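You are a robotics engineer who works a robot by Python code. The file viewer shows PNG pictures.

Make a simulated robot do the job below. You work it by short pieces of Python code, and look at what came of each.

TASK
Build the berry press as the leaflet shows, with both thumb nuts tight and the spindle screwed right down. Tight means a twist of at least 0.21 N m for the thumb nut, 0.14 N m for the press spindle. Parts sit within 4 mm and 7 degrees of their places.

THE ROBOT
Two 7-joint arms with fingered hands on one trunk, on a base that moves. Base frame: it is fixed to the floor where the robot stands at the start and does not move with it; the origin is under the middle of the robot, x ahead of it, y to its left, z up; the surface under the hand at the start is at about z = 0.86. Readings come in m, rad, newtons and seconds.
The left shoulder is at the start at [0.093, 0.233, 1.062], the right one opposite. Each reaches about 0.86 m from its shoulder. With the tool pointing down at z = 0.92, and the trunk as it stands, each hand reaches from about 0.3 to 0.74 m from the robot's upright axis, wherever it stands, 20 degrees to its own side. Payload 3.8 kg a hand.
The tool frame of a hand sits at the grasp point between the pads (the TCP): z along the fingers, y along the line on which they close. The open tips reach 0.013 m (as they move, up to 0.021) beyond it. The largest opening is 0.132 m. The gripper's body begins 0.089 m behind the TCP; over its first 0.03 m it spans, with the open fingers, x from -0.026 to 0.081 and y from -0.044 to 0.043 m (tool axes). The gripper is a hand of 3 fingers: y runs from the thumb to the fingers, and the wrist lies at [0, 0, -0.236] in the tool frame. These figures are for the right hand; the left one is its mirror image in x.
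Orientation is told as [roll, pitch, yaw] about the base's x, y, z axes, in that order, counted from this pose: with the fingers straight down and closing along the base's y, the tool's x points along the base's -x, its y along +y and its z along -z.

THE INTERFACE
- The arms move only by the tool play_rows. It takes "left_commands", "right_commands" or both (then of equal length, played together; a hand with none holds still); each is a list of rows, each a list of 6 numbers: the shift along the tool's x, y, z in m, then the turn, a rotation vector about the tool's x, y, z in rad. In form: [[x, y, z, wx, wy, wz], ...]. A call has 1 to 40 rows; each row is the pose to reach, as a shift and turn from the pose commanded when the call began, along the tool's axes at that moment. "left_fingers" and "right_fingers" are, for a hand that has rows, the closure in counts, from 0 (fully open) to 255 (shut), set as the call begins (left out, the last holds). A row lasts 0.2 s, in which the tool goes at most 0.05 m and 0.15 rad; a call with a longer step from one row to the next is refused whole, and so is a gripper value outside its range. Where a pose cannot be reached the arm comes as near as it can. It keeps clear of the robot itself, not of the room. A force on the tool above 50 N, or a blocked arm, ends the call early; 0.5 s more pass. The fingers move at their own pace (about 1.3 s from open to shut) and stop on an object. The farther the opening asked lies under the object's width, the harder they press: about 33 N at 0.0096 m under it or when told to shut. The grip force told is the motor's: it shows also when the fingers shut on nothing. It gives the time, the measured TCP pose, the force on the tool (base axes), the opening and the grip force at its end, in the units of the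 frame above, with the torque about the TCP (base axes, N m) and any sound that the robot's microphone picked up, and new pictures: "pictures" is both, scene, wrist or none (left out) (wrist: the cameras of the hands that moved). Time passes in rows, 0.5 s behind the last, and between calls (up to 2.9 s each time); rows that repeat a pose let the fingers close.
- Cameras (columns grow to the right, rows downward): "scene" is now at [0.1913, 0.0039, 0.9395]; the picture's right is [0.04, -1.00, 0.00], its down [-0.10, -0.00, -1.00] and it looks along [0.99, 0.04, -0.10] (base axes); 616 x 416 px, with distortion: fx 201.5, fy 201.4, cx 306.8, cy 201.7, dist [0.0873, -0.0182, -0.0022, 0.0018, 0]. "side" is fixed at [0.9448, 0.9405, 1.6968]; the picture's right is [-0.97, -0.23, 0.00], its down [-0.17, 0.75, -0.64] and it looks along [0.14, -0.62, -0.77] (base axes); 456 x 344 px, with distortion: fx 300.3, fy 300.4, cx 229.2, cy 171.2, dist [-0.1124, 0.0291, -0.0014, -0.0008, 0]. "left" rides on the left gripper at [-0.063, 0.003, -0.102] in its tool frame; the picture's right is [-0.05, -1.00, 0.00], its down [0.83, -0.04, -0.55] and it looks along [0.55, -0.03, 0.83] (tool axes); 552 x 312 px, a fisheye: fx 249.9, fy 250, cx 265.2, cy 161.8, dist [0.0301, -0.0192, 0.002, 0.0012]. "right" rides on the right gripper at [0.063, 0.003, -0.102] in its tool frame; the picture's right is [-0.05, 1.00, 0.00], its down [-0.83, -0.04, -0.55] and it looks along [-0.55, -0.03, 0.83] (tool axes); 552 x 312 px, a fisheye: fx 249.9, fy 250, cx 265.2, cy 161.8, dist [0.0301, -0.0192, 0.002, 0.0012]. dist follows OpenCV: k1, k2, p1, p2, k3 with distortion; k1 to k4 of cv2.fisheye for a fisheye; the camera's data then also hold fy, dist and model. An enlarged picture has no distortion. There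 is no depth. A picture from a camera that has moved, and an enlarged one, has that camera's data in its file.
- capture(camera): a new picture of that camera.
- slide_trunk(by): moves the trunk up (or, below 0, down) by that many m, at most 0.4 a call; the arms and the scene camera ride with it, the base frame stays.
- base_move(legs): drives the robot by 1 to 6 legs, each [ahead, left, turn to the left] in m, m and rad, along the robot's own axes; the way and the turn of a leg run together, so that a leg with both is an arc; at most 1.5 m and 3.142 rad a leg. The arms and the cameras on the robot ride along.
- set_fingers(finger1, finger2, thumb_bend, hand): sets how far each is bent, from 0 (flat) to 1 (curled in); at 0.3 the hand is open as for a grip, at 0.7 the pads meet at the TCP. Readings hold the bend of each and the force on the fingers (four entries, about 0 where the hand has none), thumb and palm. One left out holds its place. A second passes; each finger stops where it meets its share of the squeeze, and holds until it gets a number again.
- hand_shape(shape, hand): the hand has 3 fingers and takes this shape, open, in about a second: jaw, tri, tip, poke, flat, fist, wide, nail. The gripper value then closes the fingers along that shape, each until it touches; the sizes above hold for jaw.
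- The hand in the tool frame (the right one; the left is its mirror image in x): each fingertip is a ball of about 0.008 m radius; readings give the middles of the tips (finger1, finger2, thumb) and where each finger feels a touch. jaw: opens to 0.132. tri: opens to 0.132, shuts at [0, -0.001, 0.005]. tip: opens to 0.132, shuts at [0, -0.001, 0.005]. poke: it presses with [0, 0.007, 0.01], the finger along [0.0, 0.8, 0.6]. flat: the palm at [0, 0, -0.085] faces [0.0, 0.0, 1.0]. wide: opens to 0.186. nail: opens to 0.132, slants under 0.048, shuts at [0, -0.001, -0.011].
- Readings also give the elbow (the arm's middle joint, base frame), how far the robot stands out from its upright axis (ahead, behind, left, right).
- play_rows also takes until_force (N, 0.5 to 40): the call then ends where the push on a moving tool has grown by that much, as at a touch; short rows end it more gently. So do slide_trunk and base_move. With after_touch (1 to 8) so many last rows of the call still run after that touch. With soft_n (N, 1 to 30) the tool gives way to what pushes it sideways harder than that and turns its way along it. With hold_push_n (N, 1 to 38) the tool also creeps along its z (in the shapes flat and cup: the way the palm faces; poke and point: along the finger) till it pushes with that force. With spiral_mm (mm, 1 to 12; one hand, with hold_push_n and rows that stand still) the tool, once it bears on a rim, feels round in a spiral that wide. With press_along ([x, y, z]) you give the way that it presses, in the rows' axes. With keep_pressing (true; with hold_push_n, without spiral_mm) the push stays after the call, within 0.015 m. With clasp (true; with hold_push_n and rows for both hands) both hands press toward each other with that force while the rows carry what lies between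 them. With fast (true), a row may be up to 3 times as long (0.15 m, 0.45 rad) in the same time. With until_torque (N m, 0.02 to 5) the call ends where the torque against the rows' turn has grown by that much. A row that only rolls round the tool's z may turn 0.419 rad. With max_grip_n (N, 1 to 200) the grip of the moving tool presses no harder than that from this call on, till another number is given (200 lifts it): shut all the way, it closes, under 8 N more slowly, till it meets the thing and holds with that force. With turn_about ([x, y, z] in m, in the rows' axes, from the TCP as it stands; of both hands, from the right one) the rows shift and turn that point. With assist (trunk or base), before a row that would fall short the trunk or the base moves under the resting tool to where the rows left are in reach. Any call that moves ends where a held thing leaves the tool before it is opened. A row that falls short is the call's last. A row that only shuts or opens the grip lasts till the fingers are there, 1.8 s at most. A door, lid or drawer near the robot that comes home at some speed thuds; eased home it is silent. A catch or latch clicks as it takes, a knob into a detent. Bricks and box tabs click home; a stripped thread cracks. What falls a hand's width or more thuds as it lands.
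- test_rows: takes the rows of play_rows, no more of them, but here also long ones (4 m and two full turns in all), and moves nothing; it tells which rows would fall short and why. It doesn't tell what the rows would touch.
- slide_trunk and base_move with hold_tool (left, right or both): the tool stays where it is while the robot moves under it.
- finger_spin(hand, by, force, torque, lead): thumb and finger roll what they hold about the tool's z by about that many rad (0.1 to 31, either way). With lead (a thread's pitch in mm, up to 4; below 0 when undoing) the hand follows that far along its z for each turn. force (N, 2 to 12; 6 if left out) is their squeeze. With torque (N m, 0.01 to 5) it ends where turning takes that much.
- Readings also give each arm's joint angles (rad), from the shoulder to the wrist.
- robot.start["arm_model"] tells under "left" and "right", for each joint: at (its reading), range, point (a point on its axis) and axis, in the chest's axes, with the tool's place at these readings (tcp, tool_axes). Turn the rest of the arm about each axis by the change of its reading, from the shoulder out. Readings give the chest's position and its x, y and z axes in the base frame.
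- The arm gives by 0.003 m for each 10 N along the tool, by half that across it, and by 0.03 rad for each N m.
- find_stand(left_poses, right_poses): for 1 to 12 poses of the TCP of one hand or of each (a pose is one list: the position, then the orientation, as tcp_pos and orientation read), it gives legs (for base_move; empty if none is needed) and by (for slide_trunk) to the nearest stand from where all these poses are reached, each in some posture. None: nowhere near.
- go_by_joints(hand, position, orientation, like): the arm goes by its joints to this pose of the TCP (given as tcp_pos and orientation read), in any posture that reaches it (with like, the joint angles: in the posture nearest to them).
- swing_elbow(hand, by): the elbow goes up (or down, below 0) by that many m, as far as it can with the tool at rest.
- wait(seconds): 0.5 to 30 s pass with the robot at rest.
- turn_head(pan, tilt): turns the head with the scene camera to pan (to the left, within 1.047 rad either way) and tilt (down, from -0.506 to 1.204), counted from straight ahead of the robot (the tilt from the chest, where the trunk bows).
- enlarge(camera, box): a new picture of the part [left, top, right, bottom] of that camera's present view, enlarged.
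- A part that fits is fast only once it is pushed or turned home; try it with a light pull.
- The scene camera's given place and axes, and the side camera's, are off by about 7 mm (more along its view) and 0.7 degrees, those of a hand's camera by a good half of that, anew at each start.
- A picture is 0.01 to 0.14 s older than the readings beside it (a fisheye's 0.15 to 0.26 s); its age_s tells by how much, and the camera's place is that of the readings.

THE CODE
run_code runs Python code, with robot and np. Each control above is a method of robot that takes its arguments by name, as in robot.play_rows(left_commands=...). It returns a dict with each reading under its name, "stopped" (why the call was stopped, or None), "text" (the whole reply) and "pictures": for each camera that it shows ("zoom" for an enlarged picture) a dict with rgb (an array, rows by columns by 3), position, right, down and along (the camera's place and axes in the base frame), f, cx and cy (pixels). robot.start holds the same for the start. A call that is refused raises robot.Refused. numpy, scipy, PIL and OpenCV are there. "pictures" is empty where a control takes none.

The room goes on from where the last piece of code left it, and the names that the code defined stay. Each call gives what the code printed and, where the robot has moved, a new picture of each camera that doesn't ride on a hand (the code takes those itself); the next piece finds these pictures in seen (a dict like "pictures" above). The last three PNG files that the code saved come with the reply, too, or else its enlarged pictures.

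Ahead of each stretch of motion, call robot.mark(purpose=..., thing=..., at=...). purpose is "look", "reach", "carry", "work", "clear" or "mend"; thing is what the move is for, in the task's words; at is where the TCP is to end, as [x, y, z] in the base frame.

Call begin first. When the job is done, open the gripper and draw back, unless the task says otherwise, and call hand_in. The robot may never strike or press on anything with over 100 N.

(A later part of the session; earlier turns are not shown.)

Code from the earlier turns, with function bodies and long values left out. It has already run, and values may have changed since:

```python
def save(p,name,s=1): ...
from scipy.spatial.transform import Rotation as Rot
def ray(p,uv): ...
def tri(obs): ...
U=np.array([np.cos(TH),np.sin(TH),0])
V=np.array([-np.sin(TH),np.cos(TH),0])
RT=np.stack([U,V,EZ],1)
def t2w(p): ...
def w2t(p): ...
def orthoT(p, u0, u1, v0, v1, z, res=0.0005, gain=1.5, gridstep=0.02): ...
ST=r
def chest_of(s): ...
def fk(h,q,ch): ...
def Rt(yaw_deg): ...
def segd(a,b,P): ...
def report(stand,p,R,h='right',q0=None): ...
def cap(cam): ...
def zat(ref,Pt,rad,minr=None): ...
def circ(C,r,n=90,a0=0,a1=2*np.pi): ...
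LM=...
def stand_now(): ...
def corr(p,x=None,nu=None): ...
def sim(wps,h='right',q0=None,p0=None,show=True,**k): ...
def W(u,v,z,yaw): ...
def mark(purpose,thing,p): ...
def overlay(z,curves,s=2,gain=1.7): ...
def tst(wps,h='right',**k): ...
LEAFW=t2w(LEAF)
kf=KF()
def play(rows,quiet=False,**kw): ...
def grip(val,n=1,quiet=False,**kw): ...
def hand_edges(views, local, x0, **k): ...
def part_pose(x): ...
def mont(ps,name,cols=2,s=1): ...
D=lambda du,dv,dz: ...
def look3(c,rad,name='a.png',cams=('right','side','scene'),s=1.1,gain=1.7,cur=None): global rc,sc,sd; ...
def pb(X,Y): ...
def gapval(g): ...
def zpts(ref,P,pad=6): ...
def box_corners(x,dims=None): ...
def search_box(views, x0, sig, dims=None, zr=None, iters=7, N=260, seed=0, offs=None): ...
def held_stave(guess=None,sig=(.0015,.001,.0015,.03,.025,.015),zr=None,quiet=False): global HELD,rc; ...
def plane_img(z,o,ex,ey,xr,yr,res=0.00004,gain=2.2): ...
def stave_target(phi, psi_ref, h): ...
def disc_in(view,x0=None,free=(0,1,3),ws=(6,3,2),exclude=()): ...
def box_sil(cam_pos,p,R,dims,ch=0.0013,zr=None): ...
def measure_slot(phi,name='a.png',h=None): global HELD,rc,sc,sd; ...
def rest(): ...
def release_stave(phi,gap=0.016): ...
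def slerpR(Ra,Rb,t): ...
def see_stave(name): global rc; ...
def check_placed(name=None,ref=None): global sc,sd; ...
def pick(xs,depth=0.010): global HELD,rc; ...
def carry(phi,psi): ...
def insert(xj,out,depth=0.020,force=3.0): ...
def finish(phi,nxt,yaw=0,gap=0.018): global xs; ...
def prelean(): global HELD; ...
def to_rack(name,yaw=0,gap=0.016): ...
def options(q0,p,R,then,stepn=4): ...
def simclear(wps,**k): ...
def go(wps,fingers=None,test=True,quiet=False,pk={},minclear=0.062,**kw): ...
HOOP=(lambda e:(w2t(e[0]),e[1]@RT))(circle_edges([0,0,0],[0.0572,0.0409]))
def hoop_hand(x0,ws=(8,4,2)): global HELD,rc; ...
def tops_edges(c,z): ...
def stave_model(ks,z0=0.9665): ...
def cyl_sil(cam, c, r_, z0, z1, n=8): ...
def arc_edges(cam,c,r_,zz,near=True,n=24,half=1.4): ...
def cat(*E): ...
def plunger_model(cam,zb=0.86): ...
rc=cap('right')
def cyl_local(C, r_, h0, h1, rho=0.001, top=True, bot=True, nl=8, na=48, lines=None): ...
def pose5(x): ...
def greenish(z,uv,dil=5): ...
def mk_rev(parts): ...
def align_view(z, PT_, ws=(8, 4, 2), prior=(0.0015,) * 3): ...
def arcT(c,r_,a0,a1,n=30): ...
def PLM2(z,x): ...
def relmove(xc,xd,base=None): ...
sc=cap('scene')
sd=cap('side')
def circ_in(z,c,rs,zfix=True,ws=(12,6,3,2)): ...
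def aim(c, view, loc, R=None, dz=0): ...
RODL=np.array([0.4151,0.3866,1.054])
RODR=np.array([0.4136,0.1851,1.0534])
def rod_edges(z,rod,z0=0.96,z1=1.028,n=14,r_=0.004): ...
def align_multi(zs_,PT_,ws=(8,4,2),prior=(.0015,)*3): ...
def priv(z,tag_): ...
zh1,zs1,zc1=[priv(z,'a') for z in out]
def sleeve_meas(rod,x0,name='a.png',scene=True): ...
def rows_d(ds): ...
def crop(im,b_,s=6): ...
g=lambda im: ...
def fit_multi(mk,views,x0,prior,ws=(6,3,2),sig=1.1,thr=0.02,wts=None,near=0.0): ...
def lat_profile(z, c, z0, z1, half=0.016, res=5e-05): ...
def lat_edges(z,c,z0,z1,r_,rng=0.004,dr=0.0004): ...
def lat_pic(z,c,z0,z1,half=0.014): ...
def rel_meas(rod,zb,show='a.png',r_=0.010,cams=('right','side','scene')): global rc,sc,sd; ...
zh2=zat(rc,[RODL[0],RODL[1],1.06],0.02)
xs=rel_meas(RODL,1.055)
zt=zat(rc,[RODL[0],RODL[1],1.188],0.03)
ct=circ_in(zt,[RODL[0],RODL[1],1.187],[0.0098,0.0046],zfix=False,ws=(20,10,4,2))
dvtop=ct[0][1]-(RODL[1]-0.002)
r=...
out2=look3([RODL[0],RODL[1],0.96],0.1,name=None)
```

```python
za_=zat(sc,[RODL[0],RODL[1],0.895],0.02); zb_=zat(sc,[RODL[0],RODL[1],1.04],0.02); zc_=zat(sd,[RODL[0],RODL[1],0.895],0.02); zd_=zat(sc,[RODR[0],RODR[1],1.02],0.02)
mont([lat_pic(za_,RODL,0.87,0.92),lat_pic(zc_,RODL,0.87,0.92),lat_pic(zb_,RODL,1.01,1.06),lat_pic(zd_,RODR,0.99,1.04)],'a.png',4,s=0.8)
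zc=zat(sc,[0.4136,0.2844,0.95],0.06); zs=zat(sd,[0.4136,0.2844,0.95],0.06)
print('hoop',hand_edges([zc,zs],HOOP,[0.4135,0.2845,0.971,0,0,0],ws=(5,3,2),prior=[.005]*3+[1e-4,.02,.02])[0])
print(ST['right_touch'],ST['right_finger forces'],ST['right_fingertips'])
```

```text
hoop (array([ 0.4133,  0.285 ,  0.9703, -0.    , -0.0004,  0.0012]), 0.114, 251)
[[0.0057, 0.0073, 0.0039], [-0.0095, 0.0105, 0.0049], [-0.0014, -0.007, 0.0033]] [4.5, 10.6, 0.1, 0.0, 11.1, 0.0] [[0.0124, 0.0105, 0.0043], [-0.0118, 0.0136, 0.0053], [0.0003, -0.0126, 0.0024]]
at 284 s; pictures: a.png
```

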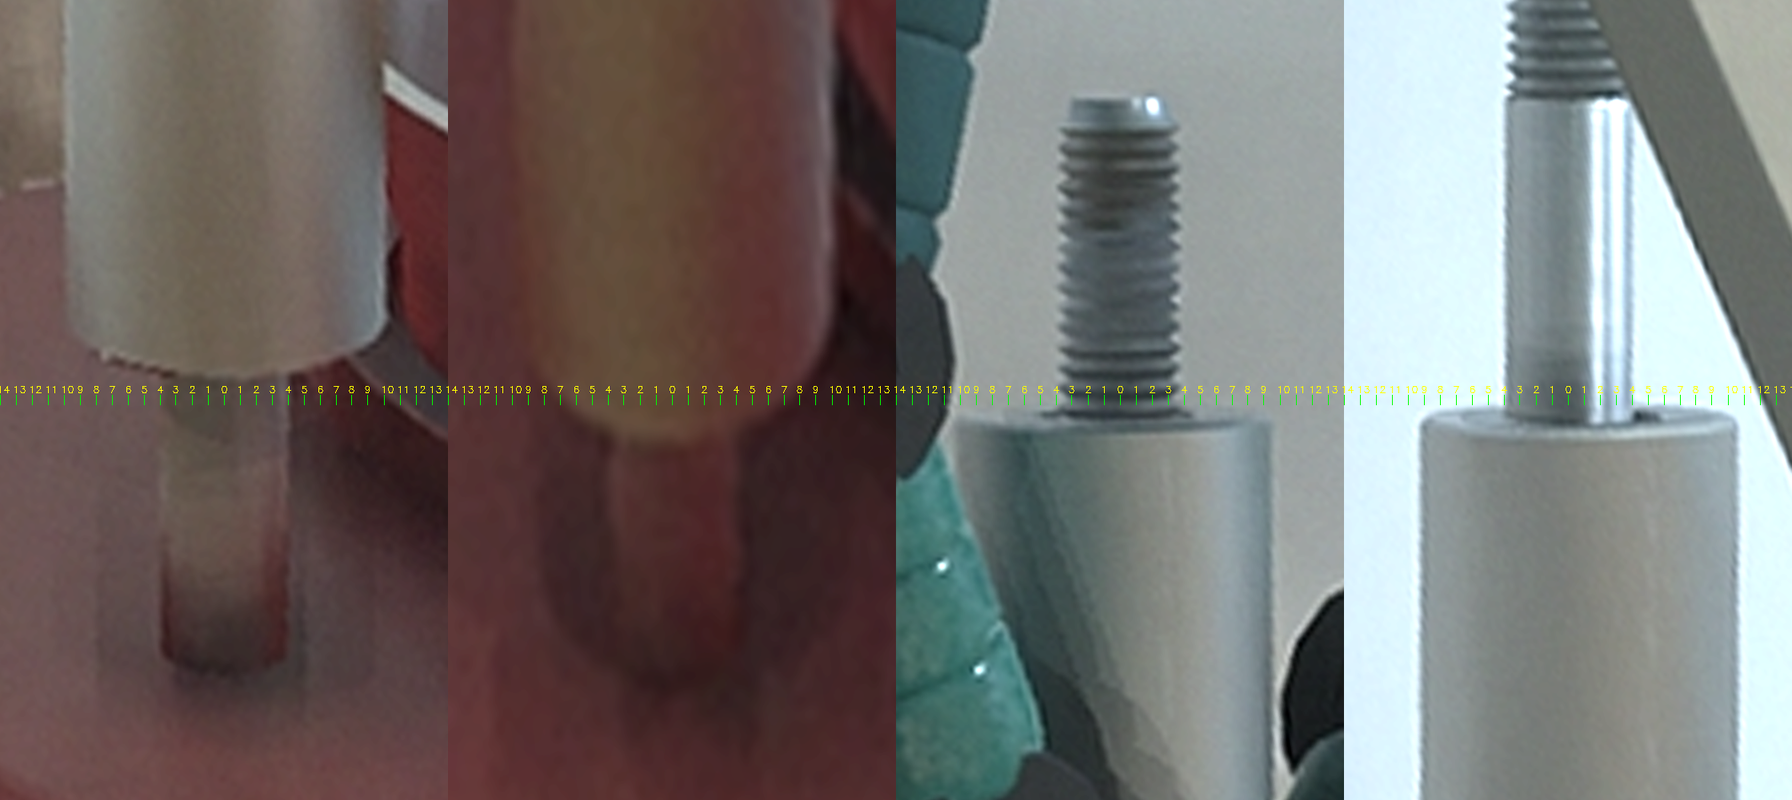

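```python
mark('mend','sleeve',[RODL[0],RODL[1],0.976])
r=play(rows_d([(-0.0006,0.0002,-zz) for zz in (0.003,0.008,0.013,0.017,0.0195,0.0205)]),until_force=5)
sc=cap('scene'); za_=zat(sc,[RODL[0],RODL[1],0.895],0.02); zb_=zat(sc,[RODL[0],RODL[1],1.03],0.02)
out2=look3([RODL[0]-0.0,RODL[1]-0.02,0.99],0.06,name=None)
mont([lat_pic(za_,RODL,0.87,0.92),lat_pic(zb_,RODL,1.0,1.05)],'a.png',4,s=0.6); mont([overlay(o,[],1.3) for o in out2],'b.png',3)
```

```text
t=285.5 tcp [0.4148 0.3818 0.9783] ori [ 1.1 -0.4 -0.1] F [-0.1 -0.1  2.1] Tq [ 0.01 -0.06  0.04] gap 0.0119 grip 13.8 elb z 1.268 q7 -0.93 leaf 0.128
   cmdT [0.4145 0.3823 0.9769] innov mm [ 0.3 -0.6  1.5] mrad [-0.1 -1.1 -1.7]
at 286 s; pictures: scene, side, a.png, b.png
```

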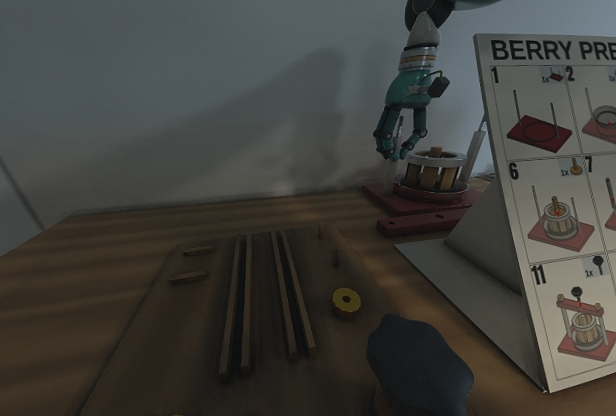

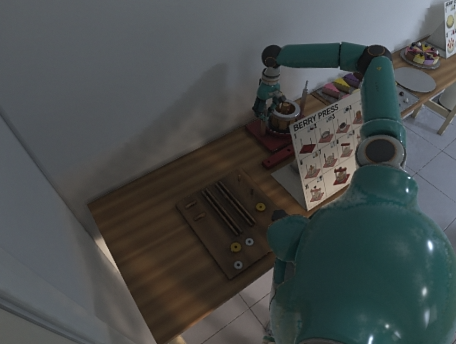

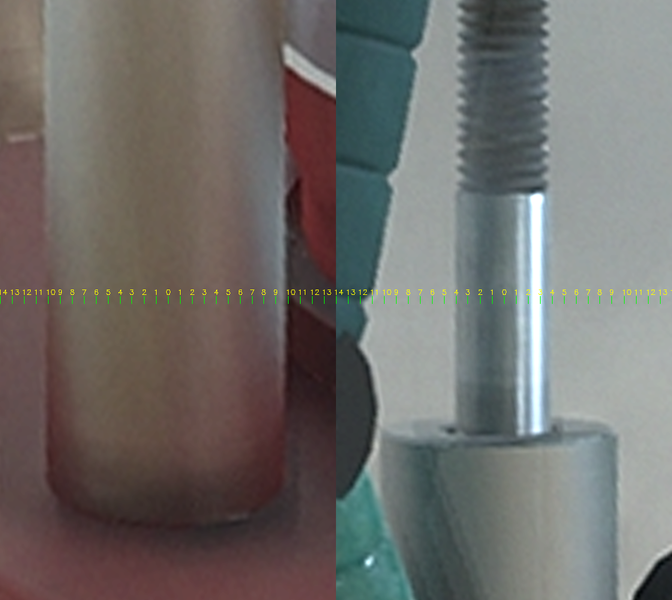

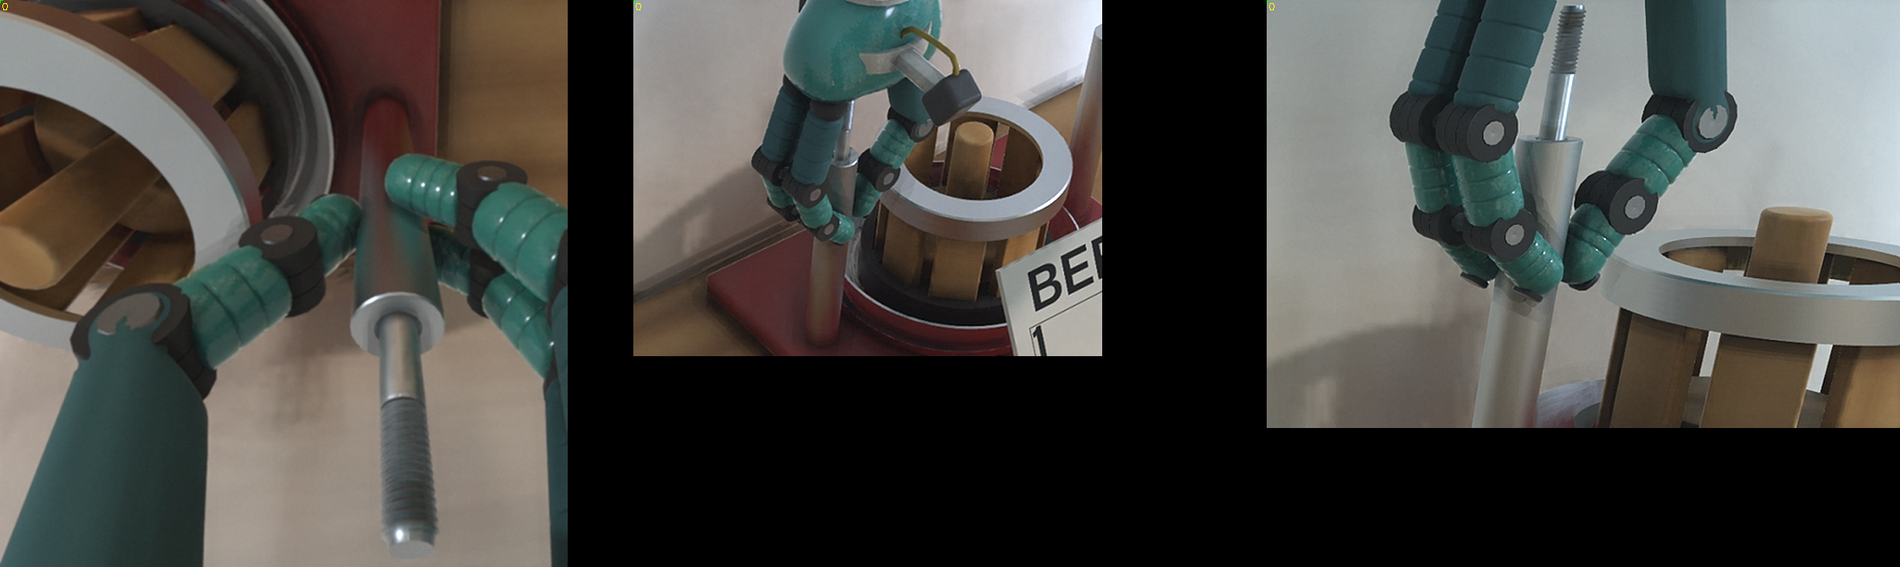

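```python
print(w2t(LEAFW[0]),w2t(LEAFW[1]) if len(LEAFW)>1 else None)
def Rtilt(yaw,tu=0,tv=0):
    # wrist leans toward +u by tu deg and toward +v by tv deg
    return Rot.from_rotvec(np.radians(tu)*V-np.radians(tv)*U).as_matrix()@Rt(yaw)
print(-Rtilt(0,10,0)[:,2]@RT,-Rtilt(0,0,10)[:,2]@RT)
st=stand_now(); st=(st[0][0],st[0][1],st[1]); print(st)
for tu,tv,vv in ((0,0,0.358),(0,0,0.372),(4,0,0.365),(7,0,0.365),(0,10,0.36),(0,-10,0.36),(4,10,0.36)):
    print(tu,tv,vv,report(st,[0.2935,vv,0.879],Rtilt(-90,tu,tv)))
pn=w2t(kf.p)
for yw in (-90,90):
  for tu in (0,5):
    Rg=Rtilt(yw,tu)
    wps=[W(pn[0],pn[1],1.10,0),W(0.31,0.37,1.085,slerpR(Rt(0),Rg,0.8)),W(0.2935+0.1*np.tan(np.radians(tu)),0.365,0.98,Rg),W(0.2935,0.365,0.879,Rg)]
    print(yw,tu,tst(wps)); sim(wps)
# other stands
for s_ in ((-0.183,0.659,26.9),(-0.16,0.66,26.9),(-0.16,0.72,26.9),(-0.16,0.60,26.9),(-0.2,0.52,26.9),(-0.16,0.7,10),(-0.16,0.7,45),(-0.16,0.78,30)):
    print(s_,report(s_,[0.2935,0.365,0.879],Rtilt(-90,0,0)))
```

```text
[0.2034 0.055  1.128 ] [0.2036 0.0649 1.128 ]
[ 0.1736 -0.      0.9848] [0.     0.1736 0.9848]
(np.float64(-0.18252463158538015), np.float64(0.6592145393304226), np.float64(26.900002623464747))
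0 0 0.358 elbow z 1.082..1.282 best clear 0.047 (ez 1.282) q=[ 2.11  1.92 -2.52  2.05  1.6  -0.98  0.85]
0 0 0.372 elbow z 1.033..1.287 best clear 0.050 (ez 1.287) q=[ 2.1   1.88 -2.52  2.06  1.6  -0.95  0.9 ]
4 0 0.365 elbow z 1.018..1.290 best clear 0.061 (ez 1.290) q=[ 2.1   1.84 -2.53  1.99  1.72 -0.98  0.8 ]
7 0 0.365 elbow z 1.035..1.294 best clear 0.069 (ez 1.294) q=[ 2.09  1.8  -2.54  1.94  1.81 -0.99  0.74]
0 10 0.36 elbow z 1.036..1.297 best clear 0.055 (ez 1.297) q=[ 2.09  1.77 -2.53  2.08  1.5  -1.04  1.06]
0 -10 0.36 elbow z 1.267..1.369 best clear 0.065 (ez 1.369) q=[-0.54  2.41 -0.29  1.95  2.81 -0.44 -0.05]
4 10 0.36 elbow z 1.057..1.301 best clear 0.067 (ez 1.301) q=[ 2.09  1.72 -2.54  2.02  1.61 -1.05  0.98]
-90 0 every row is in reach
sim: min clear 0.048 end clear 0.048 maxerr 0.0000 elbow z 1.278 [ 1.27  1.89 -1.68  2.07  1.62 -0.99  0.88]
-90 5 every row is in reach
sim: min clear 0.057 end clear 0.057 maxerr 0.0000 elbow z 1.273 [ 1.28  1.85 -1.66  1.99  1.73 -1.06  0.8 ]
90 0 every row is in reach
sim: min clear 0.047 end clear 0.047 maxerr 0.0000 elbow z 1.278 [ 1.26  1.89 -1.66  2.07  1.62 -0.99 -2.26]
90 5 every row is in reach
sim: min clear 0.057 end clear 0.057 maxerr 0.0000 elbow z 1.273 [ 1.25  1.85 -1.63  1.99  1.73 -1.06 -2.34]
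(-0.183, 0.659, 26.9) elbow z 1.051..1.284 best clear 0.049 (ez 1.284) q=[ 2.1   1.9  -2.52  2.05  1.6  -0.96  0.88]
(-0.16, 0.66, 26.9) elbow z 1.274..1.387 best clear 0.072 (ez 1.387) q=[-0.55  2.55 -0.26  2.09  2.43 -0.35  0.42]
(-0.16, 0.72, 26.9) elbow z 1.240..1.387 best clear 0.071 (ez 1.387) q=[-0.54  2.54 -0.44  2.02  2.83 -0.34 -0.09]
(-0.16, 0.6, 26.9) elbow z 1.007..1.300 best clear 0.063 (ez 1.300) q=[ 2.1   1.76 -2.51  2.18  1.54 -0.91  1.14]
(-0.2, 0.52, 26.9) elbow z 1.010..1.331 best clear 0.071 (ez 1.331) q=[ 2.11  1.38 -2.53  2.03  1.76 -0.74  1.21]
(-0.16, 0.7, 10) elbow z 1.006..1.324 best clear 0.055 (ez 1.324) q=[ 2.09  1.42 -2.54  1.88  1.87 -0.76  0.69]
(-0.16, 0.7, 45) elbow z 1.294..1.401 best clear 0.077 (ez 1.401) q=[-0.04  2.42 -1.23  2.22  2.86 -0.2  -0.27]
(-0.16, 0.78, 30) elbow z 1.171..1.380 best clear 0.069 (ez 1.380) q=[-0.36  2.4  -0.75  1.95  2.83 -0.39 -0.27]
at 286 s; pictures: scene, side
```

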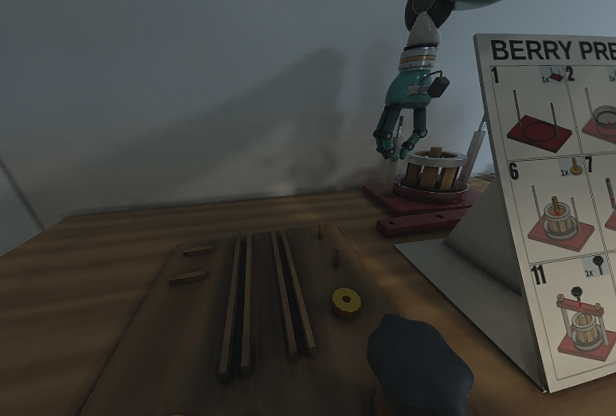

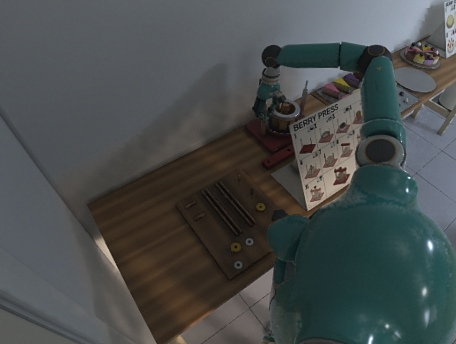

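```python
sd=cap('side'); sc=cap('scene')
z1=zat(sd,[0.29,0.40,0.88],0.09); z2=zat(sc,[0.28,0.38,0.9],0.1)
o1=orthoT(corr(z1),0.2,0.42,0.25,0.52,0.8805,res=0.0004,gain=2); o2=orthoT(corr(z2),0.2,0.42,0.25,0.52,0.8805,res=0.0004,gain=2.5)
mont([overlay(z1,[],1.8),overlay(z2,[],1.4,2.3),o1,o2],'a.png',2)
o3=orthoT(corr(zh1),0.2,0.52,0.1,0.45,0.879,res=0.0004,gain=2); save(o3,'b.png')
```

```text
at 286 s; pictures: a.png, b.png
```

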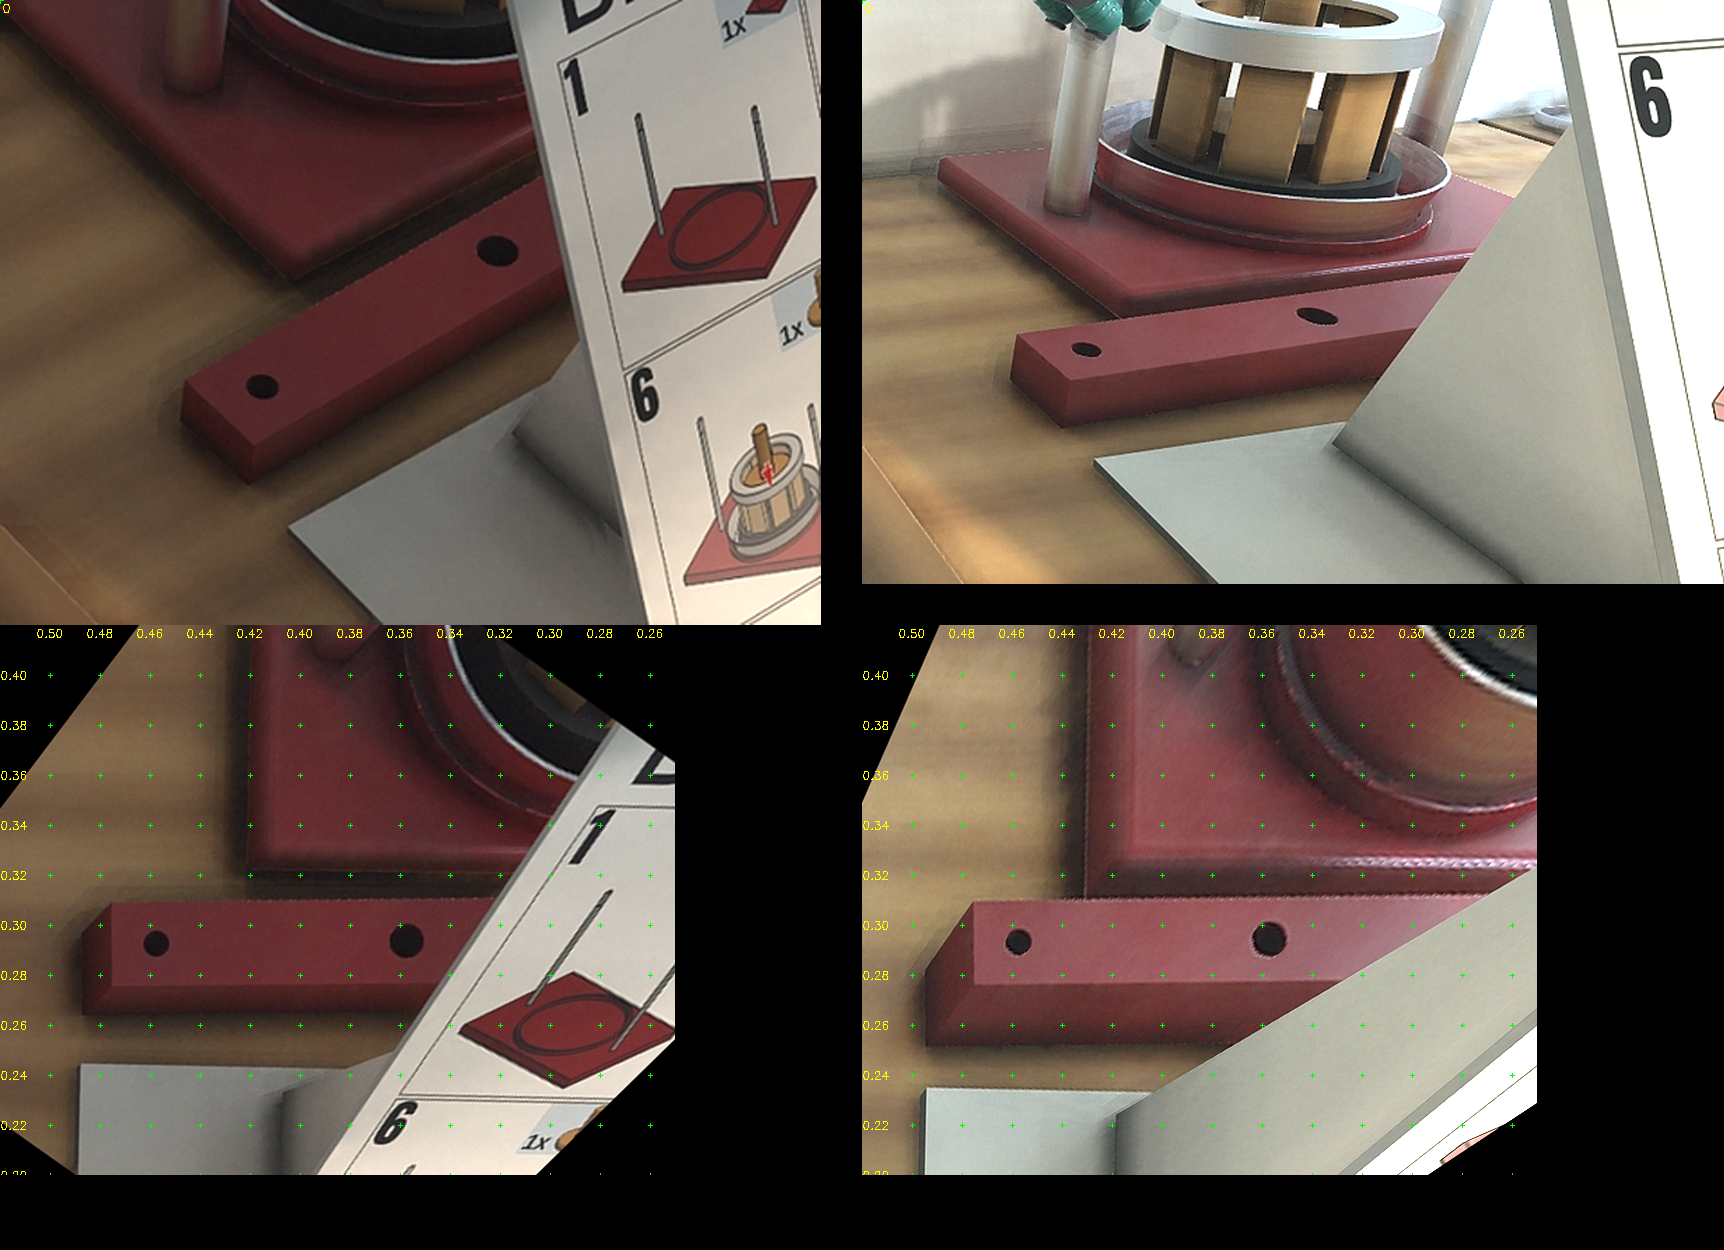

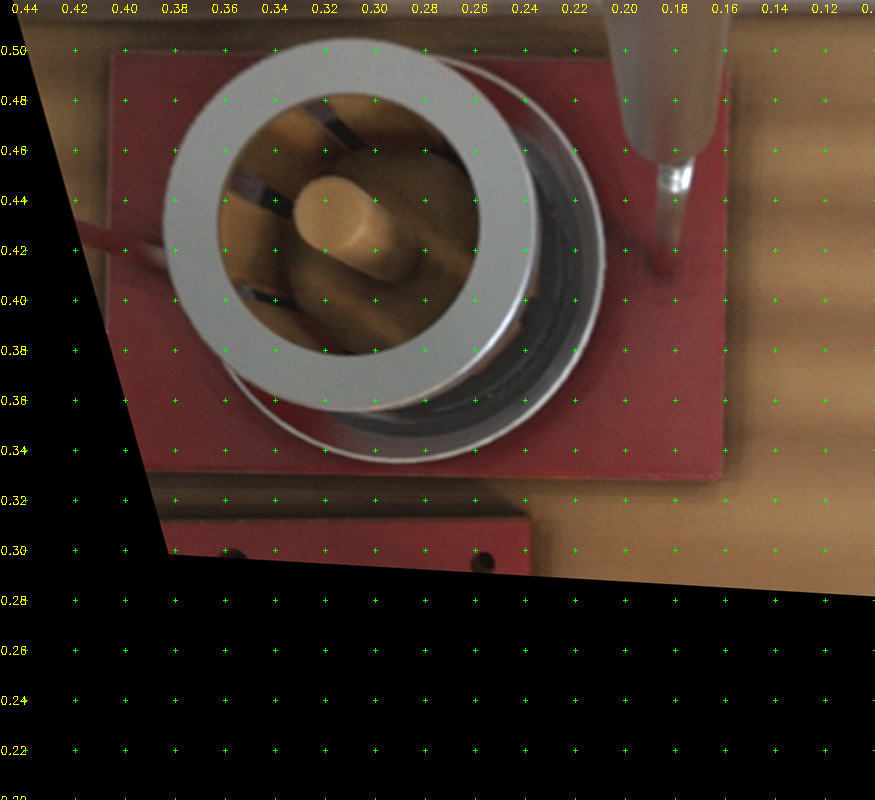

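```python
for tu,tv,vv in ((0,0,0.425),(3,0,0.425),(6,0,0.425),(9,0,0.425),(3,10,0.425),(6,10,0.425),(3,20,0.425),(6,-10,0.425)):
    Rg=Rtilt(90,tu,tv); a=-Rg[:,2]@RT
    wps=[W(pn[0],pn[1],1.10,0),W(0.32,0.43,1.085,slerpR(Rt(0),Rg,0.8)),W(0.2928+0.1*a[0],vv+0.1*a[1],0.98,Rg),W(0.2928,vv,0.877,Rg)]
    print(tu,tv,tst(wps),end=' | '); qe=sim(wps)
    print('     best',report(st,[0.2928,vv,0.877],Rg))
    print('     place',end=' '); sim([W(0.30,vv,1.09,Rg),W(0.4148,0.3866-0.033,1.09,Rg),W(0.4148,0.3866-0.033,1.03,Rg)],q0=qe)
# forearm radius from the side picture
ch=chest_of(ST); pts=fk('right',np.array(ST['right_joint angles']),ch)[2]; print([w2t(p) for p in pts])
z=zat(sd,w2t(0.65*pts[5]+0.35*pts[3]),0.16); q=corr(z)
cur=[]
ax_=pts[3]-pts[5]; ax_/=np.linalg.norm(ax_)
for s in np.arange(0,0.3,0.02):
    c=pts[5]+s*ax_; d=c-q['position']; e=np.cross(ax_,d); e/=np.linalg.norm(e); cur.append(np.array([c+k*e for k in (-0.05,-0.04,-0.03,0,0.03,0.04,0.05)]))
save(overlay(z,cur,3,2),'a.png')
```

```text
0 0 every row is in reach | sim: min clear 0.049 end clear 0.049 maxerr 0.0000 elbow z 1.261 [ 1.24  1.76 -1.55  2.11  1.56 -1.05 -2.06]
     best elbow z 1.003..1.305 best clear 0.060 (ez 1.305) q=[ 2.1   1.69 -2.53  2.1   1.61 -0.87 -2.06]
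     place sim: min clear 0.062 end clear 0.150 maxerr 0.0000 elbow z 1.282 [ 1.44  1.76 -1.38  1.55  1.84 -1.49 -2.58]
3 0 every row is in reach | sim: min clear 0.055 end clear 0.055 maxerr 0.0000 elbow z 1.258 [ 1.23  1.74 -1.54  2.06  1.63 -1.09 -2.11]
     best elbow z 1.017..1.307 best clear 0.069 (ez 1.307) q=[ 2.09  1.66 -2.52  2.05  1.71 -0.88 -2.14]
     place sim: min clear 0.068 end clear 0.148 maxerr 0.0000 elbow z 1.278 [ 1.43  1.73 -1.37  1.48  1.87 -1.55 -2.6 ]
6 0 every row is in reach | sim: min clear 0.060 end clear 0.060 maxerr 0.0000 elbow z 1.254 [ 1.23  1.72 -1.53  2.01  1.7  -1.13 -2.16]
     best elbow z 1.020..1.308 best clear 0.077 (ez 1.308) q=[ 2.07  1.63 -2.51  2.    1.81 -0.9  -2.21]
     place sim: min clear 0.073 end clear 0.145 maxerr 0.0000 elbow z 1.274 [ 1.43  1.69 -1.37  1.42  1.88 -1.61 -2.63]
9 0 every row is in reach | sim: min clear 0.064 end clear 0.064 maxerr 0.0000 elbow z 1.250 [ 1.22  1.69 -1.52  1.96  1.76 -1.17 -2.21]
     best elbow z 1.034..1.314 best clear 0.086 (ez 1.314) q=[ 2.1   1.58 -2.57  1.95  1.93 -0.9  -2.3 ]
     place sim: min clear 0.076 end clear 0.141 maxerr 0.0000 elbow z 1.270 [ 1.43  1.65 -1.36  1.35  1.9  -1.66 -2.65]
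3 10 every row is in reach | sim: min clear 0.056 end clear 0.056 maxerr 0.0000 elbow z 1.244 [ 1.25  1.64 -1.51  2.06  1.53 -1.28 -1.96]
     best elbow z 1.046..1.318 best clear 0.074 (ez 1.318) q=[ 2.09  1.51 -2.52  2.05  1.65 -0.96 -1.97]
     place sim: min clear 0.068 end clear 0.145 maxerr 0.0000 elbow z 1.274 [ 1.46  1.66 -1.37  1.52  1.71 -1.65 -2.5 ]
6 10 every row is in reach | sim: min clear 0.061 end clear 0.061 maxerr 0.0000 elbow z 1.241 [ 1.24  1.62 -1.5   2.01  1.58 -1.31 -2.01]
     best elbow z 1.052..1.318 best clear 0.083 (ez 1.318) q=[ 2.07  1.49 -2.52  2.01  1.75 -0.98 -2.04]
     place sim: min clear 0.073 end clear 0.142 maxerr 0.0000 elbow z 1.271 [ 1.45  1.63 -1.36  1.46  1.73 -1.7  -2.53]
3 20 every row is in reach | sim: min clear 0.055 end clear 0.055 maxerr 0.0000 elbow z 1.229 [ 1.27  1.52 -1.51  2.04  1.46 -1.48 -1.85]
     best elbow z 1.081..1.325 best clear 0.077 (ez 1.325) q=[ 2.07  1.34 -2.54  2.03  1.65 -1.04 -1.84]
     place sim: min clear 0.066 end clear 0.140 maxerr 0.0000 elbow z 1.270 [ 1.48  1.59 -1.39  1.55  1.58 -1.76 -2.41]
6 -10 every row is in reach | sim: min clear 0.056 end clear 0.056 maxerr 0.0000 elbow z 1.265 [ 1.22  1.8  -1.59  1.98  1.87 -0.95 -2.37]
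     best elbow z 0.995..1.297 best clear 0.068 (ez 1.297) q=[ 2.06  1.75 -2.52  1.98  1.95 -0.82 -2.43]
     place sim: min clear 0.069 end clear 0.146 maxerr 0.0000 elbow z 1.277 [ 1.42  1.74 -1.4   1.37  2.06 -1.52 -2.75]
[array([-0.1035,  0.5029,  1.1833]), array([-0.0551,  0.4556,  1.1969]), array([0.0029, 0.3819, 1.2206]), array([0.162 , 0.2266, 1.2696]), array([0.2549, 0.2601, 1.2565]), array([0.4136, 0.3782, 1.2138]), array([0.4139, 0.3793, 1.1588])]
at 286 s; pictures: scene, side, a.png
```

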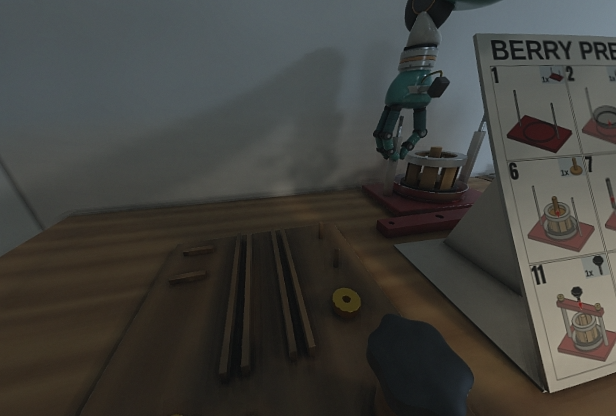

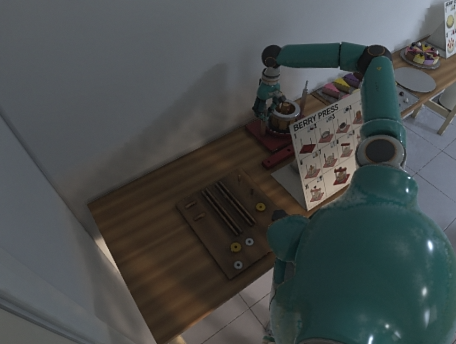

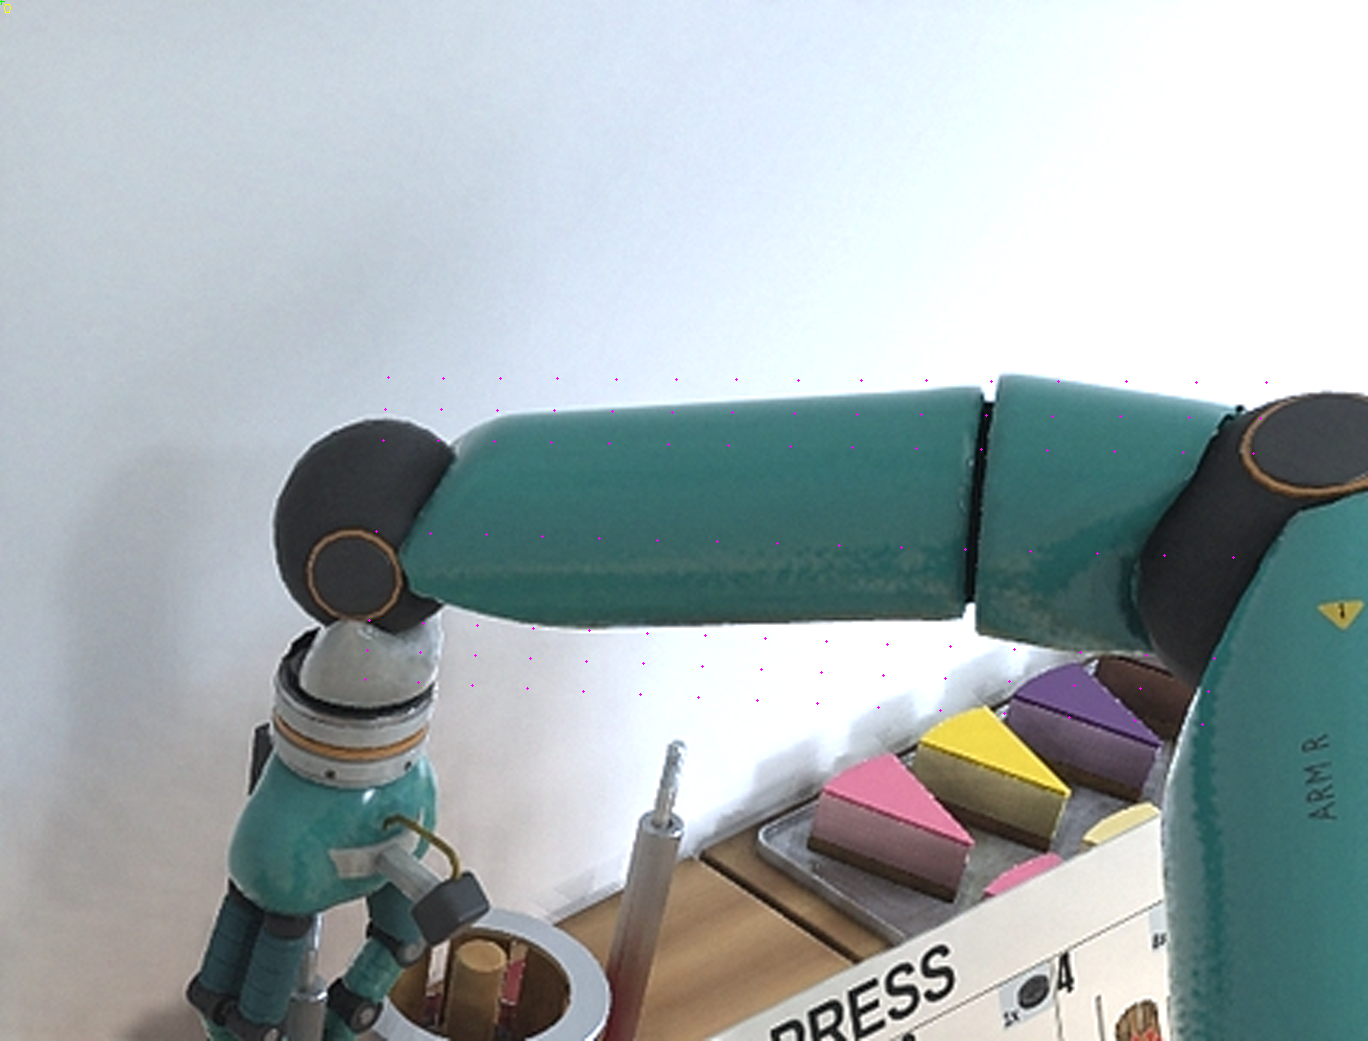

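```python
qa,qb=corr(z1),corr(z2); print(w2t(qa['position']),w2t(qb['position']))
P1=lambda x,y:[(x+.5)/1.8-.5,(y+.5)/1.8-.5]; P2=lambda x,y:[(x-862+.5)/1.4-.5,(y+.5)/1.4-.5]
for nm,a,b in (('strut foot',(514,433),(1335,443)),('foot corner',(289,526),(1094,460)),('plate corner',(292,262),(1124,300)),('bar end far',(184,380),(1017,336)),('bar end near',(253,444),(1071,379))):
    o=tri([(qa,P1(*a)),(qb,P2(*b))]); print(nm,w2t(o[0]),np.round(o[1],4))
gp=w2t(tri([(qa,P1(514,433)),(qb,P2(1335,443))])[0])
d=ray(qb,[P2(1573,125)])[0]@RT; c=w2t(qb['position']); print('strut top',c+d*(gp[1]-c[1])/d[1])
LEAF2=t2w(np.array([[uu,vv,zz] for vv in np.linspace(0.055,0.481,44) for uu,zz in ((0.204,1.128),(0.212,1.124))]))
def gapF(q,ch=None):
    ch=ch or chest_of(ST); p,R,pts,_=fk('right',np.array(q),ch); a=pts[4]-pts[5]; a/=np.linalg.norm(a)
    return dict(fore=round(segd(pts[5],pts[5]+0.29*a,LEAF2)-0.037,3),hand=round(segd(pts[5],p,LEAF2)-0.045,3),elbow=round(segd(pts[3],pts[3]+1e-4,LEAF2)-0.055,3),upper=round(segd(pts[1],pts[3],LEAF2)-0.06,3))
for tu,tv,vv in ((3,0,0.427),(5,0,0.427),(7,0,0.427)):
    Rg=Rtilt(90,tu,tv); a=-Rg[:,2]@RT
    wps=[W(pn[0],pn[1],1.10,0),W(0.32,0.43,1.085,slerpR(Rt(0),Rg,0.8)),W(0.2928+0.1*a[0],vv+0.1*a[1],0.98,Rg),W(0.2928,vv,0.877,Rg)]
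    qe=sim(wps); print(tu,gapF(qe))
```

```text
[-0.218   0.9872  1.6982] [0.0135 0.6823 1.0702]
strut foot [0.2414 0.3953 0.8648] [0.0002 0.0002]
foot corner [0.2544 0.4771 0.8631] [0.0004 0.0004]
plate corner [0.3325 0.4118 0.875 ] [0.0006 0.0006]
bar end far [0.3097 0.4753 0.8794] [0. 0.]
bar end near [0.2753 0.4758 0.8815] [0.0001 0.0001]
strut top [0.2062 0.3953 0.9872]
sim: min clear 0.055 end clear 0.055 maxerr 0.0000 elbow z 1.257 [ 1.23  1.74 -1.54  2.06  1.63 -1.09 -2.11]
3 {'fore': np.float64(0.026), 'hand': np.float64(0.049), 'elbow': np.float64(0.084), 'upper': np.float64(0.079)}
sim: min clear 0.058 end clear 0.058 maxerr 0.0000 elbow z 1.255 [ 1.23  1.72 -1.53  2.03  1.68 -1.11 -2.14]
5 {'fore': np.float64(0.03), 'hand': np.float64(0.057), 'elbow': np.float64(0.081), 'upper': np.float64(0.076)}
sim: min clear 0.061 end clear 0.061 maxerr 0.0000 elbow z 1.253 [ 1.23  1.71 -1.52  1.99  1.72 -1.14 -2.17]
7 {'fore': np.float64(0.033), 'hand': np.float64(0.065), 'elbow': np.float64(0.078), 'upper': np.float64(0.073)}
at 286 s; pictures: none, as the robot has not moved
```

```python
mark('clear','sleeve',[RODL[0],RODL[1],1.10])
r=grip(gapval(0.028)); assert r['right_finger_gap']>0.025
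pn=w2t(kf.p); Rg=Rtilt(90-0.6,4,0); ag=-Rg[:,2]@RT; GB=np.array([0.2928,0.427,0.8785])
mark('reach','crossbar',GB)
wps=[W(pn[0],pn[1]+0.001,1.105,0),W(0.325,0.43,1.09,slerpR(Rt(0),Rg,0.7)),W(*(GB+0.12*ag),Rg),W(*(GB+0.05*ag),Rg)]
pk=dict(vmax=0.04,blend=0.03,settle=True); qe=sim(wps,**pk); print(gapF(qe))
r=go(wps,pk=pk); r=rest(); print(gapF(r['right_joint angles']))
qe=sim([W(*GB,Rg)]); print(gapF(qe))
out=look3([0.2928,0.42,0.885],0.075,name=None)
cur=[circ(LM['barL'][0],0.005),circ(LM['barC'][0],0.0067)]
mont([overlay(o,cur,1.3) for o in out],'a.png',3); save(overlay(rc,cur,2),'b.png')
```

```text
grip: stop None gap 0.0286 N 0.1 tips [[0.0115, 0.0219, 0.0046], [-0.012, 0.0221, 0.0049], [-0.0002, -0.023, 0.0036]] ff [0.2, 0.1, 0.1, 0.0, 0.1, 0.1] bend [0.62, 0.62, 0.61] F [-0.6  0.  -0.3]
sim: min clear 0.086 end clear 0.086 maxerr 0.0000 elbow z 1.273 [ 1.31  1.79 -1.47  2.06  1.74 -1.22 -2.15]
{'fore': np.float64(0.056), 'hand': np.float64(0.053), 'elbow': np.float64(0.104), 'upper': np.float64(0.099)}
t=292.2 tcp [0.2944 0.4274 0.928 ] ori [ 3.9  0.1 89.3] F [-0.4 -0.2 -0.2] Tq [ 0.03 -0.02  0.  ] gap 0.0286 grip 0.0 elb z 1.274 q7 -2.14 leaf 0.085
   cmdT [0.2961 0.427  0.9283] innov mm [-1.8  0.4 -0.4] mrad [-1.3 -1.8 -1.9]
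{'fore': np.float64(0.055), 'hand': np.float64(0.05), 'elbow': np.float64(0.104), 'upper': np.float64(0.099)}
sim: min clear 0.057 end clear 0.057 maxerr 0.0000 elbow z 1.256 [ 1.23  1.73 -1.52  2.04  1.66 -1.11 -2.11]
{'fore': np.float64(0.028), 'hand': np.float64(0.053), 'elbow': np.float64(0.083), 'upper': np.float64(0.078)}
at 293 s; pictures: scene, side, a.png, b.png
```

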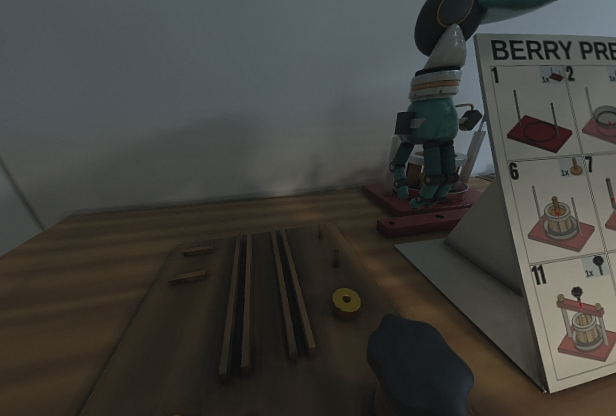

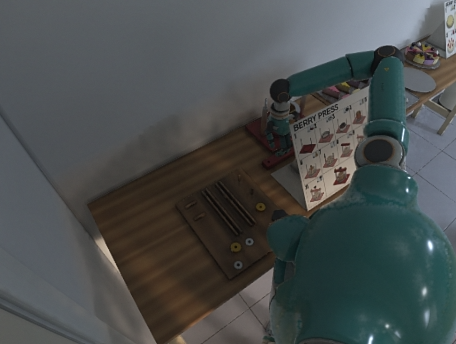

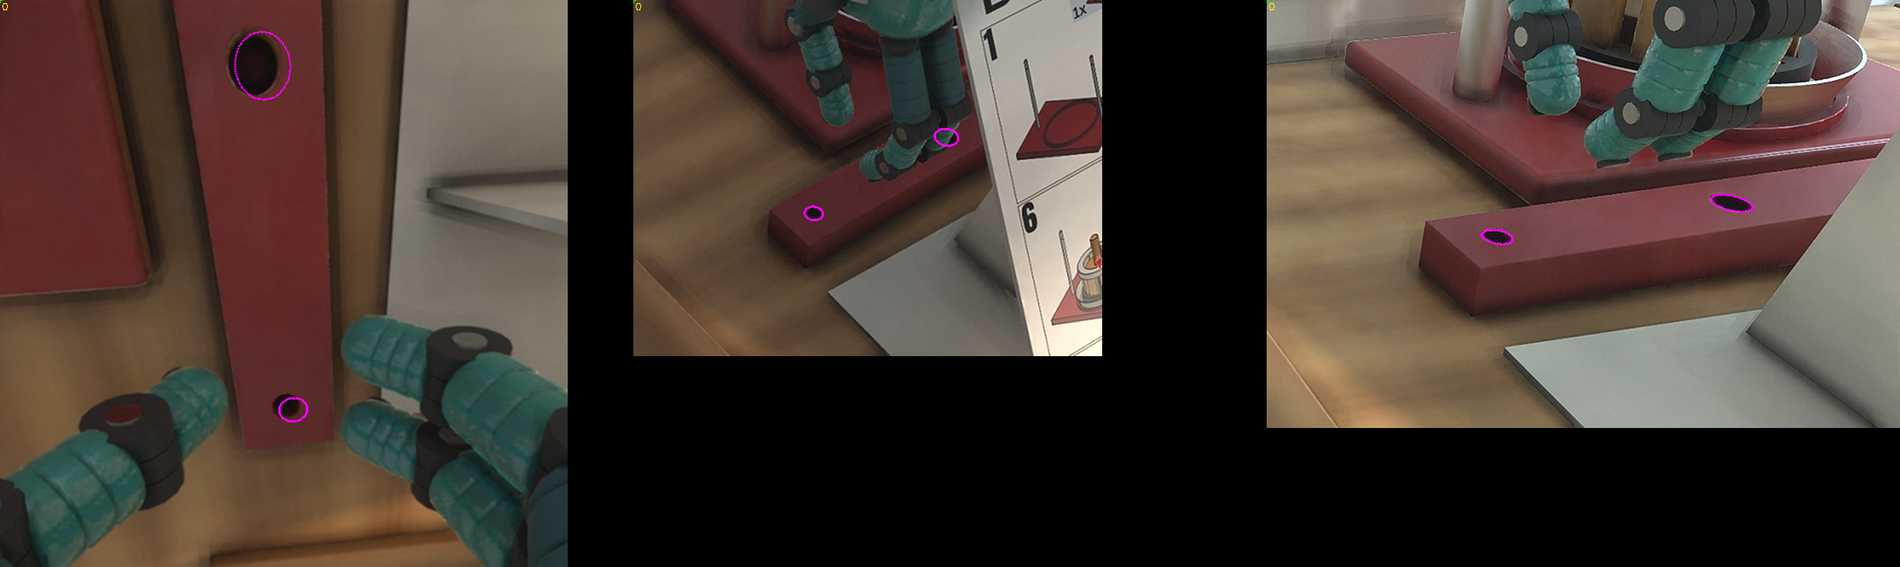

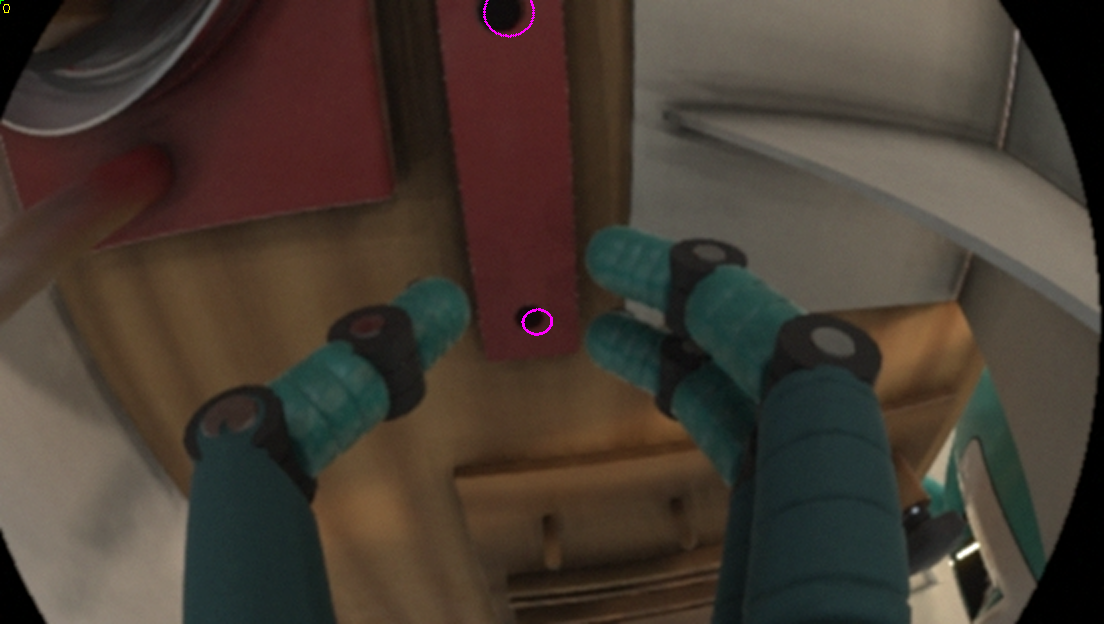

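```python
BL,BW,BH=0.118,0.017,0.020
def bar_local(C,holes=(-0.1,0,0.1),vr=(-0.115,0.115),bottom=True,n=40):
    P=[];T=[]
    for s in(-1,1):
        for vv in np.linspace(vr[0],vr[1],n):
            P.append([s*BW,vv,0]);T.append([0,1,0])
            if bottom and s*C[0]>BW+0.02: P.append([s*BW,vv,-BH]);T.append([0,1,0])
        if vr[0]-0.005<=s*BL<=vr[1]+0.005:
            for uu in np.linspace(-0.014,0.014,8):
                P.append([uu,s*BL,0]);T.append([1,0,0])
                if bottom and s*C[1]>BL+0.02: P.append([uu,s*BL,-BH]);T.append([1,0,0])
    for h in holes:
        rr=0.005 if h else 0.0067
        for t in np.linspace(0,2*np.pi,24,endpoint=False): P.append([rr*np.cos(t),h+rr*np.sin(t),0]);T.append([-np.sin(t),np.cos(t),0])
    return np.array(P,float),np.array(T,float)
def mk_bar(**k):
    def mk(z,x):
        p,R=part_pose(x); C=R.T@(corr(z)['position']-p); kk=dict(k); kk.update(k.get(z['cam'],{}))
        for c in('right','side','scene'): kk.pop(c,None)
        Pl,Tl=bar_local(C,**kk)
        def fn(y):
            p,R=part_pose(y); return p+Pl@R.T,Tl@R.T
        return fn
    return mk
BM=mk_bar(holes=(0,0.1),vr=(-0.005,0.115),bottom=False)
xb,res,n=fit_multi(BM,[out[0]],[0.2945,0.3577,0.880,0.01,0,0],[.003,.003,.002,.02,.002,.002],ws=(8,4,2)); print(xb,np.degrees(xb[3:]),res,n)
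save(overlay(out[0],[BM(out[0],xb)(xb)[0]],2),'a.png')
pb,Rb=part_pose(xb); Rg=Rtilt(90+0.57,4,0); ag=-Rg[:,2]@RT
c=pb+Rb@[0,0.0693,0]; tg=aim(c,out[0],[0,0,-0.0020],Rg); print(w2t(tg[0]))
```

```text
[ 0.2957  0.3565  0.8797  0.0066 -0.0008 -0.    ] [ 0.3769 -0.0477 -0.0003] 0.089 [124]
[0.2957 0.4267 0.8781]
at 293 s; pictures: a.png
```

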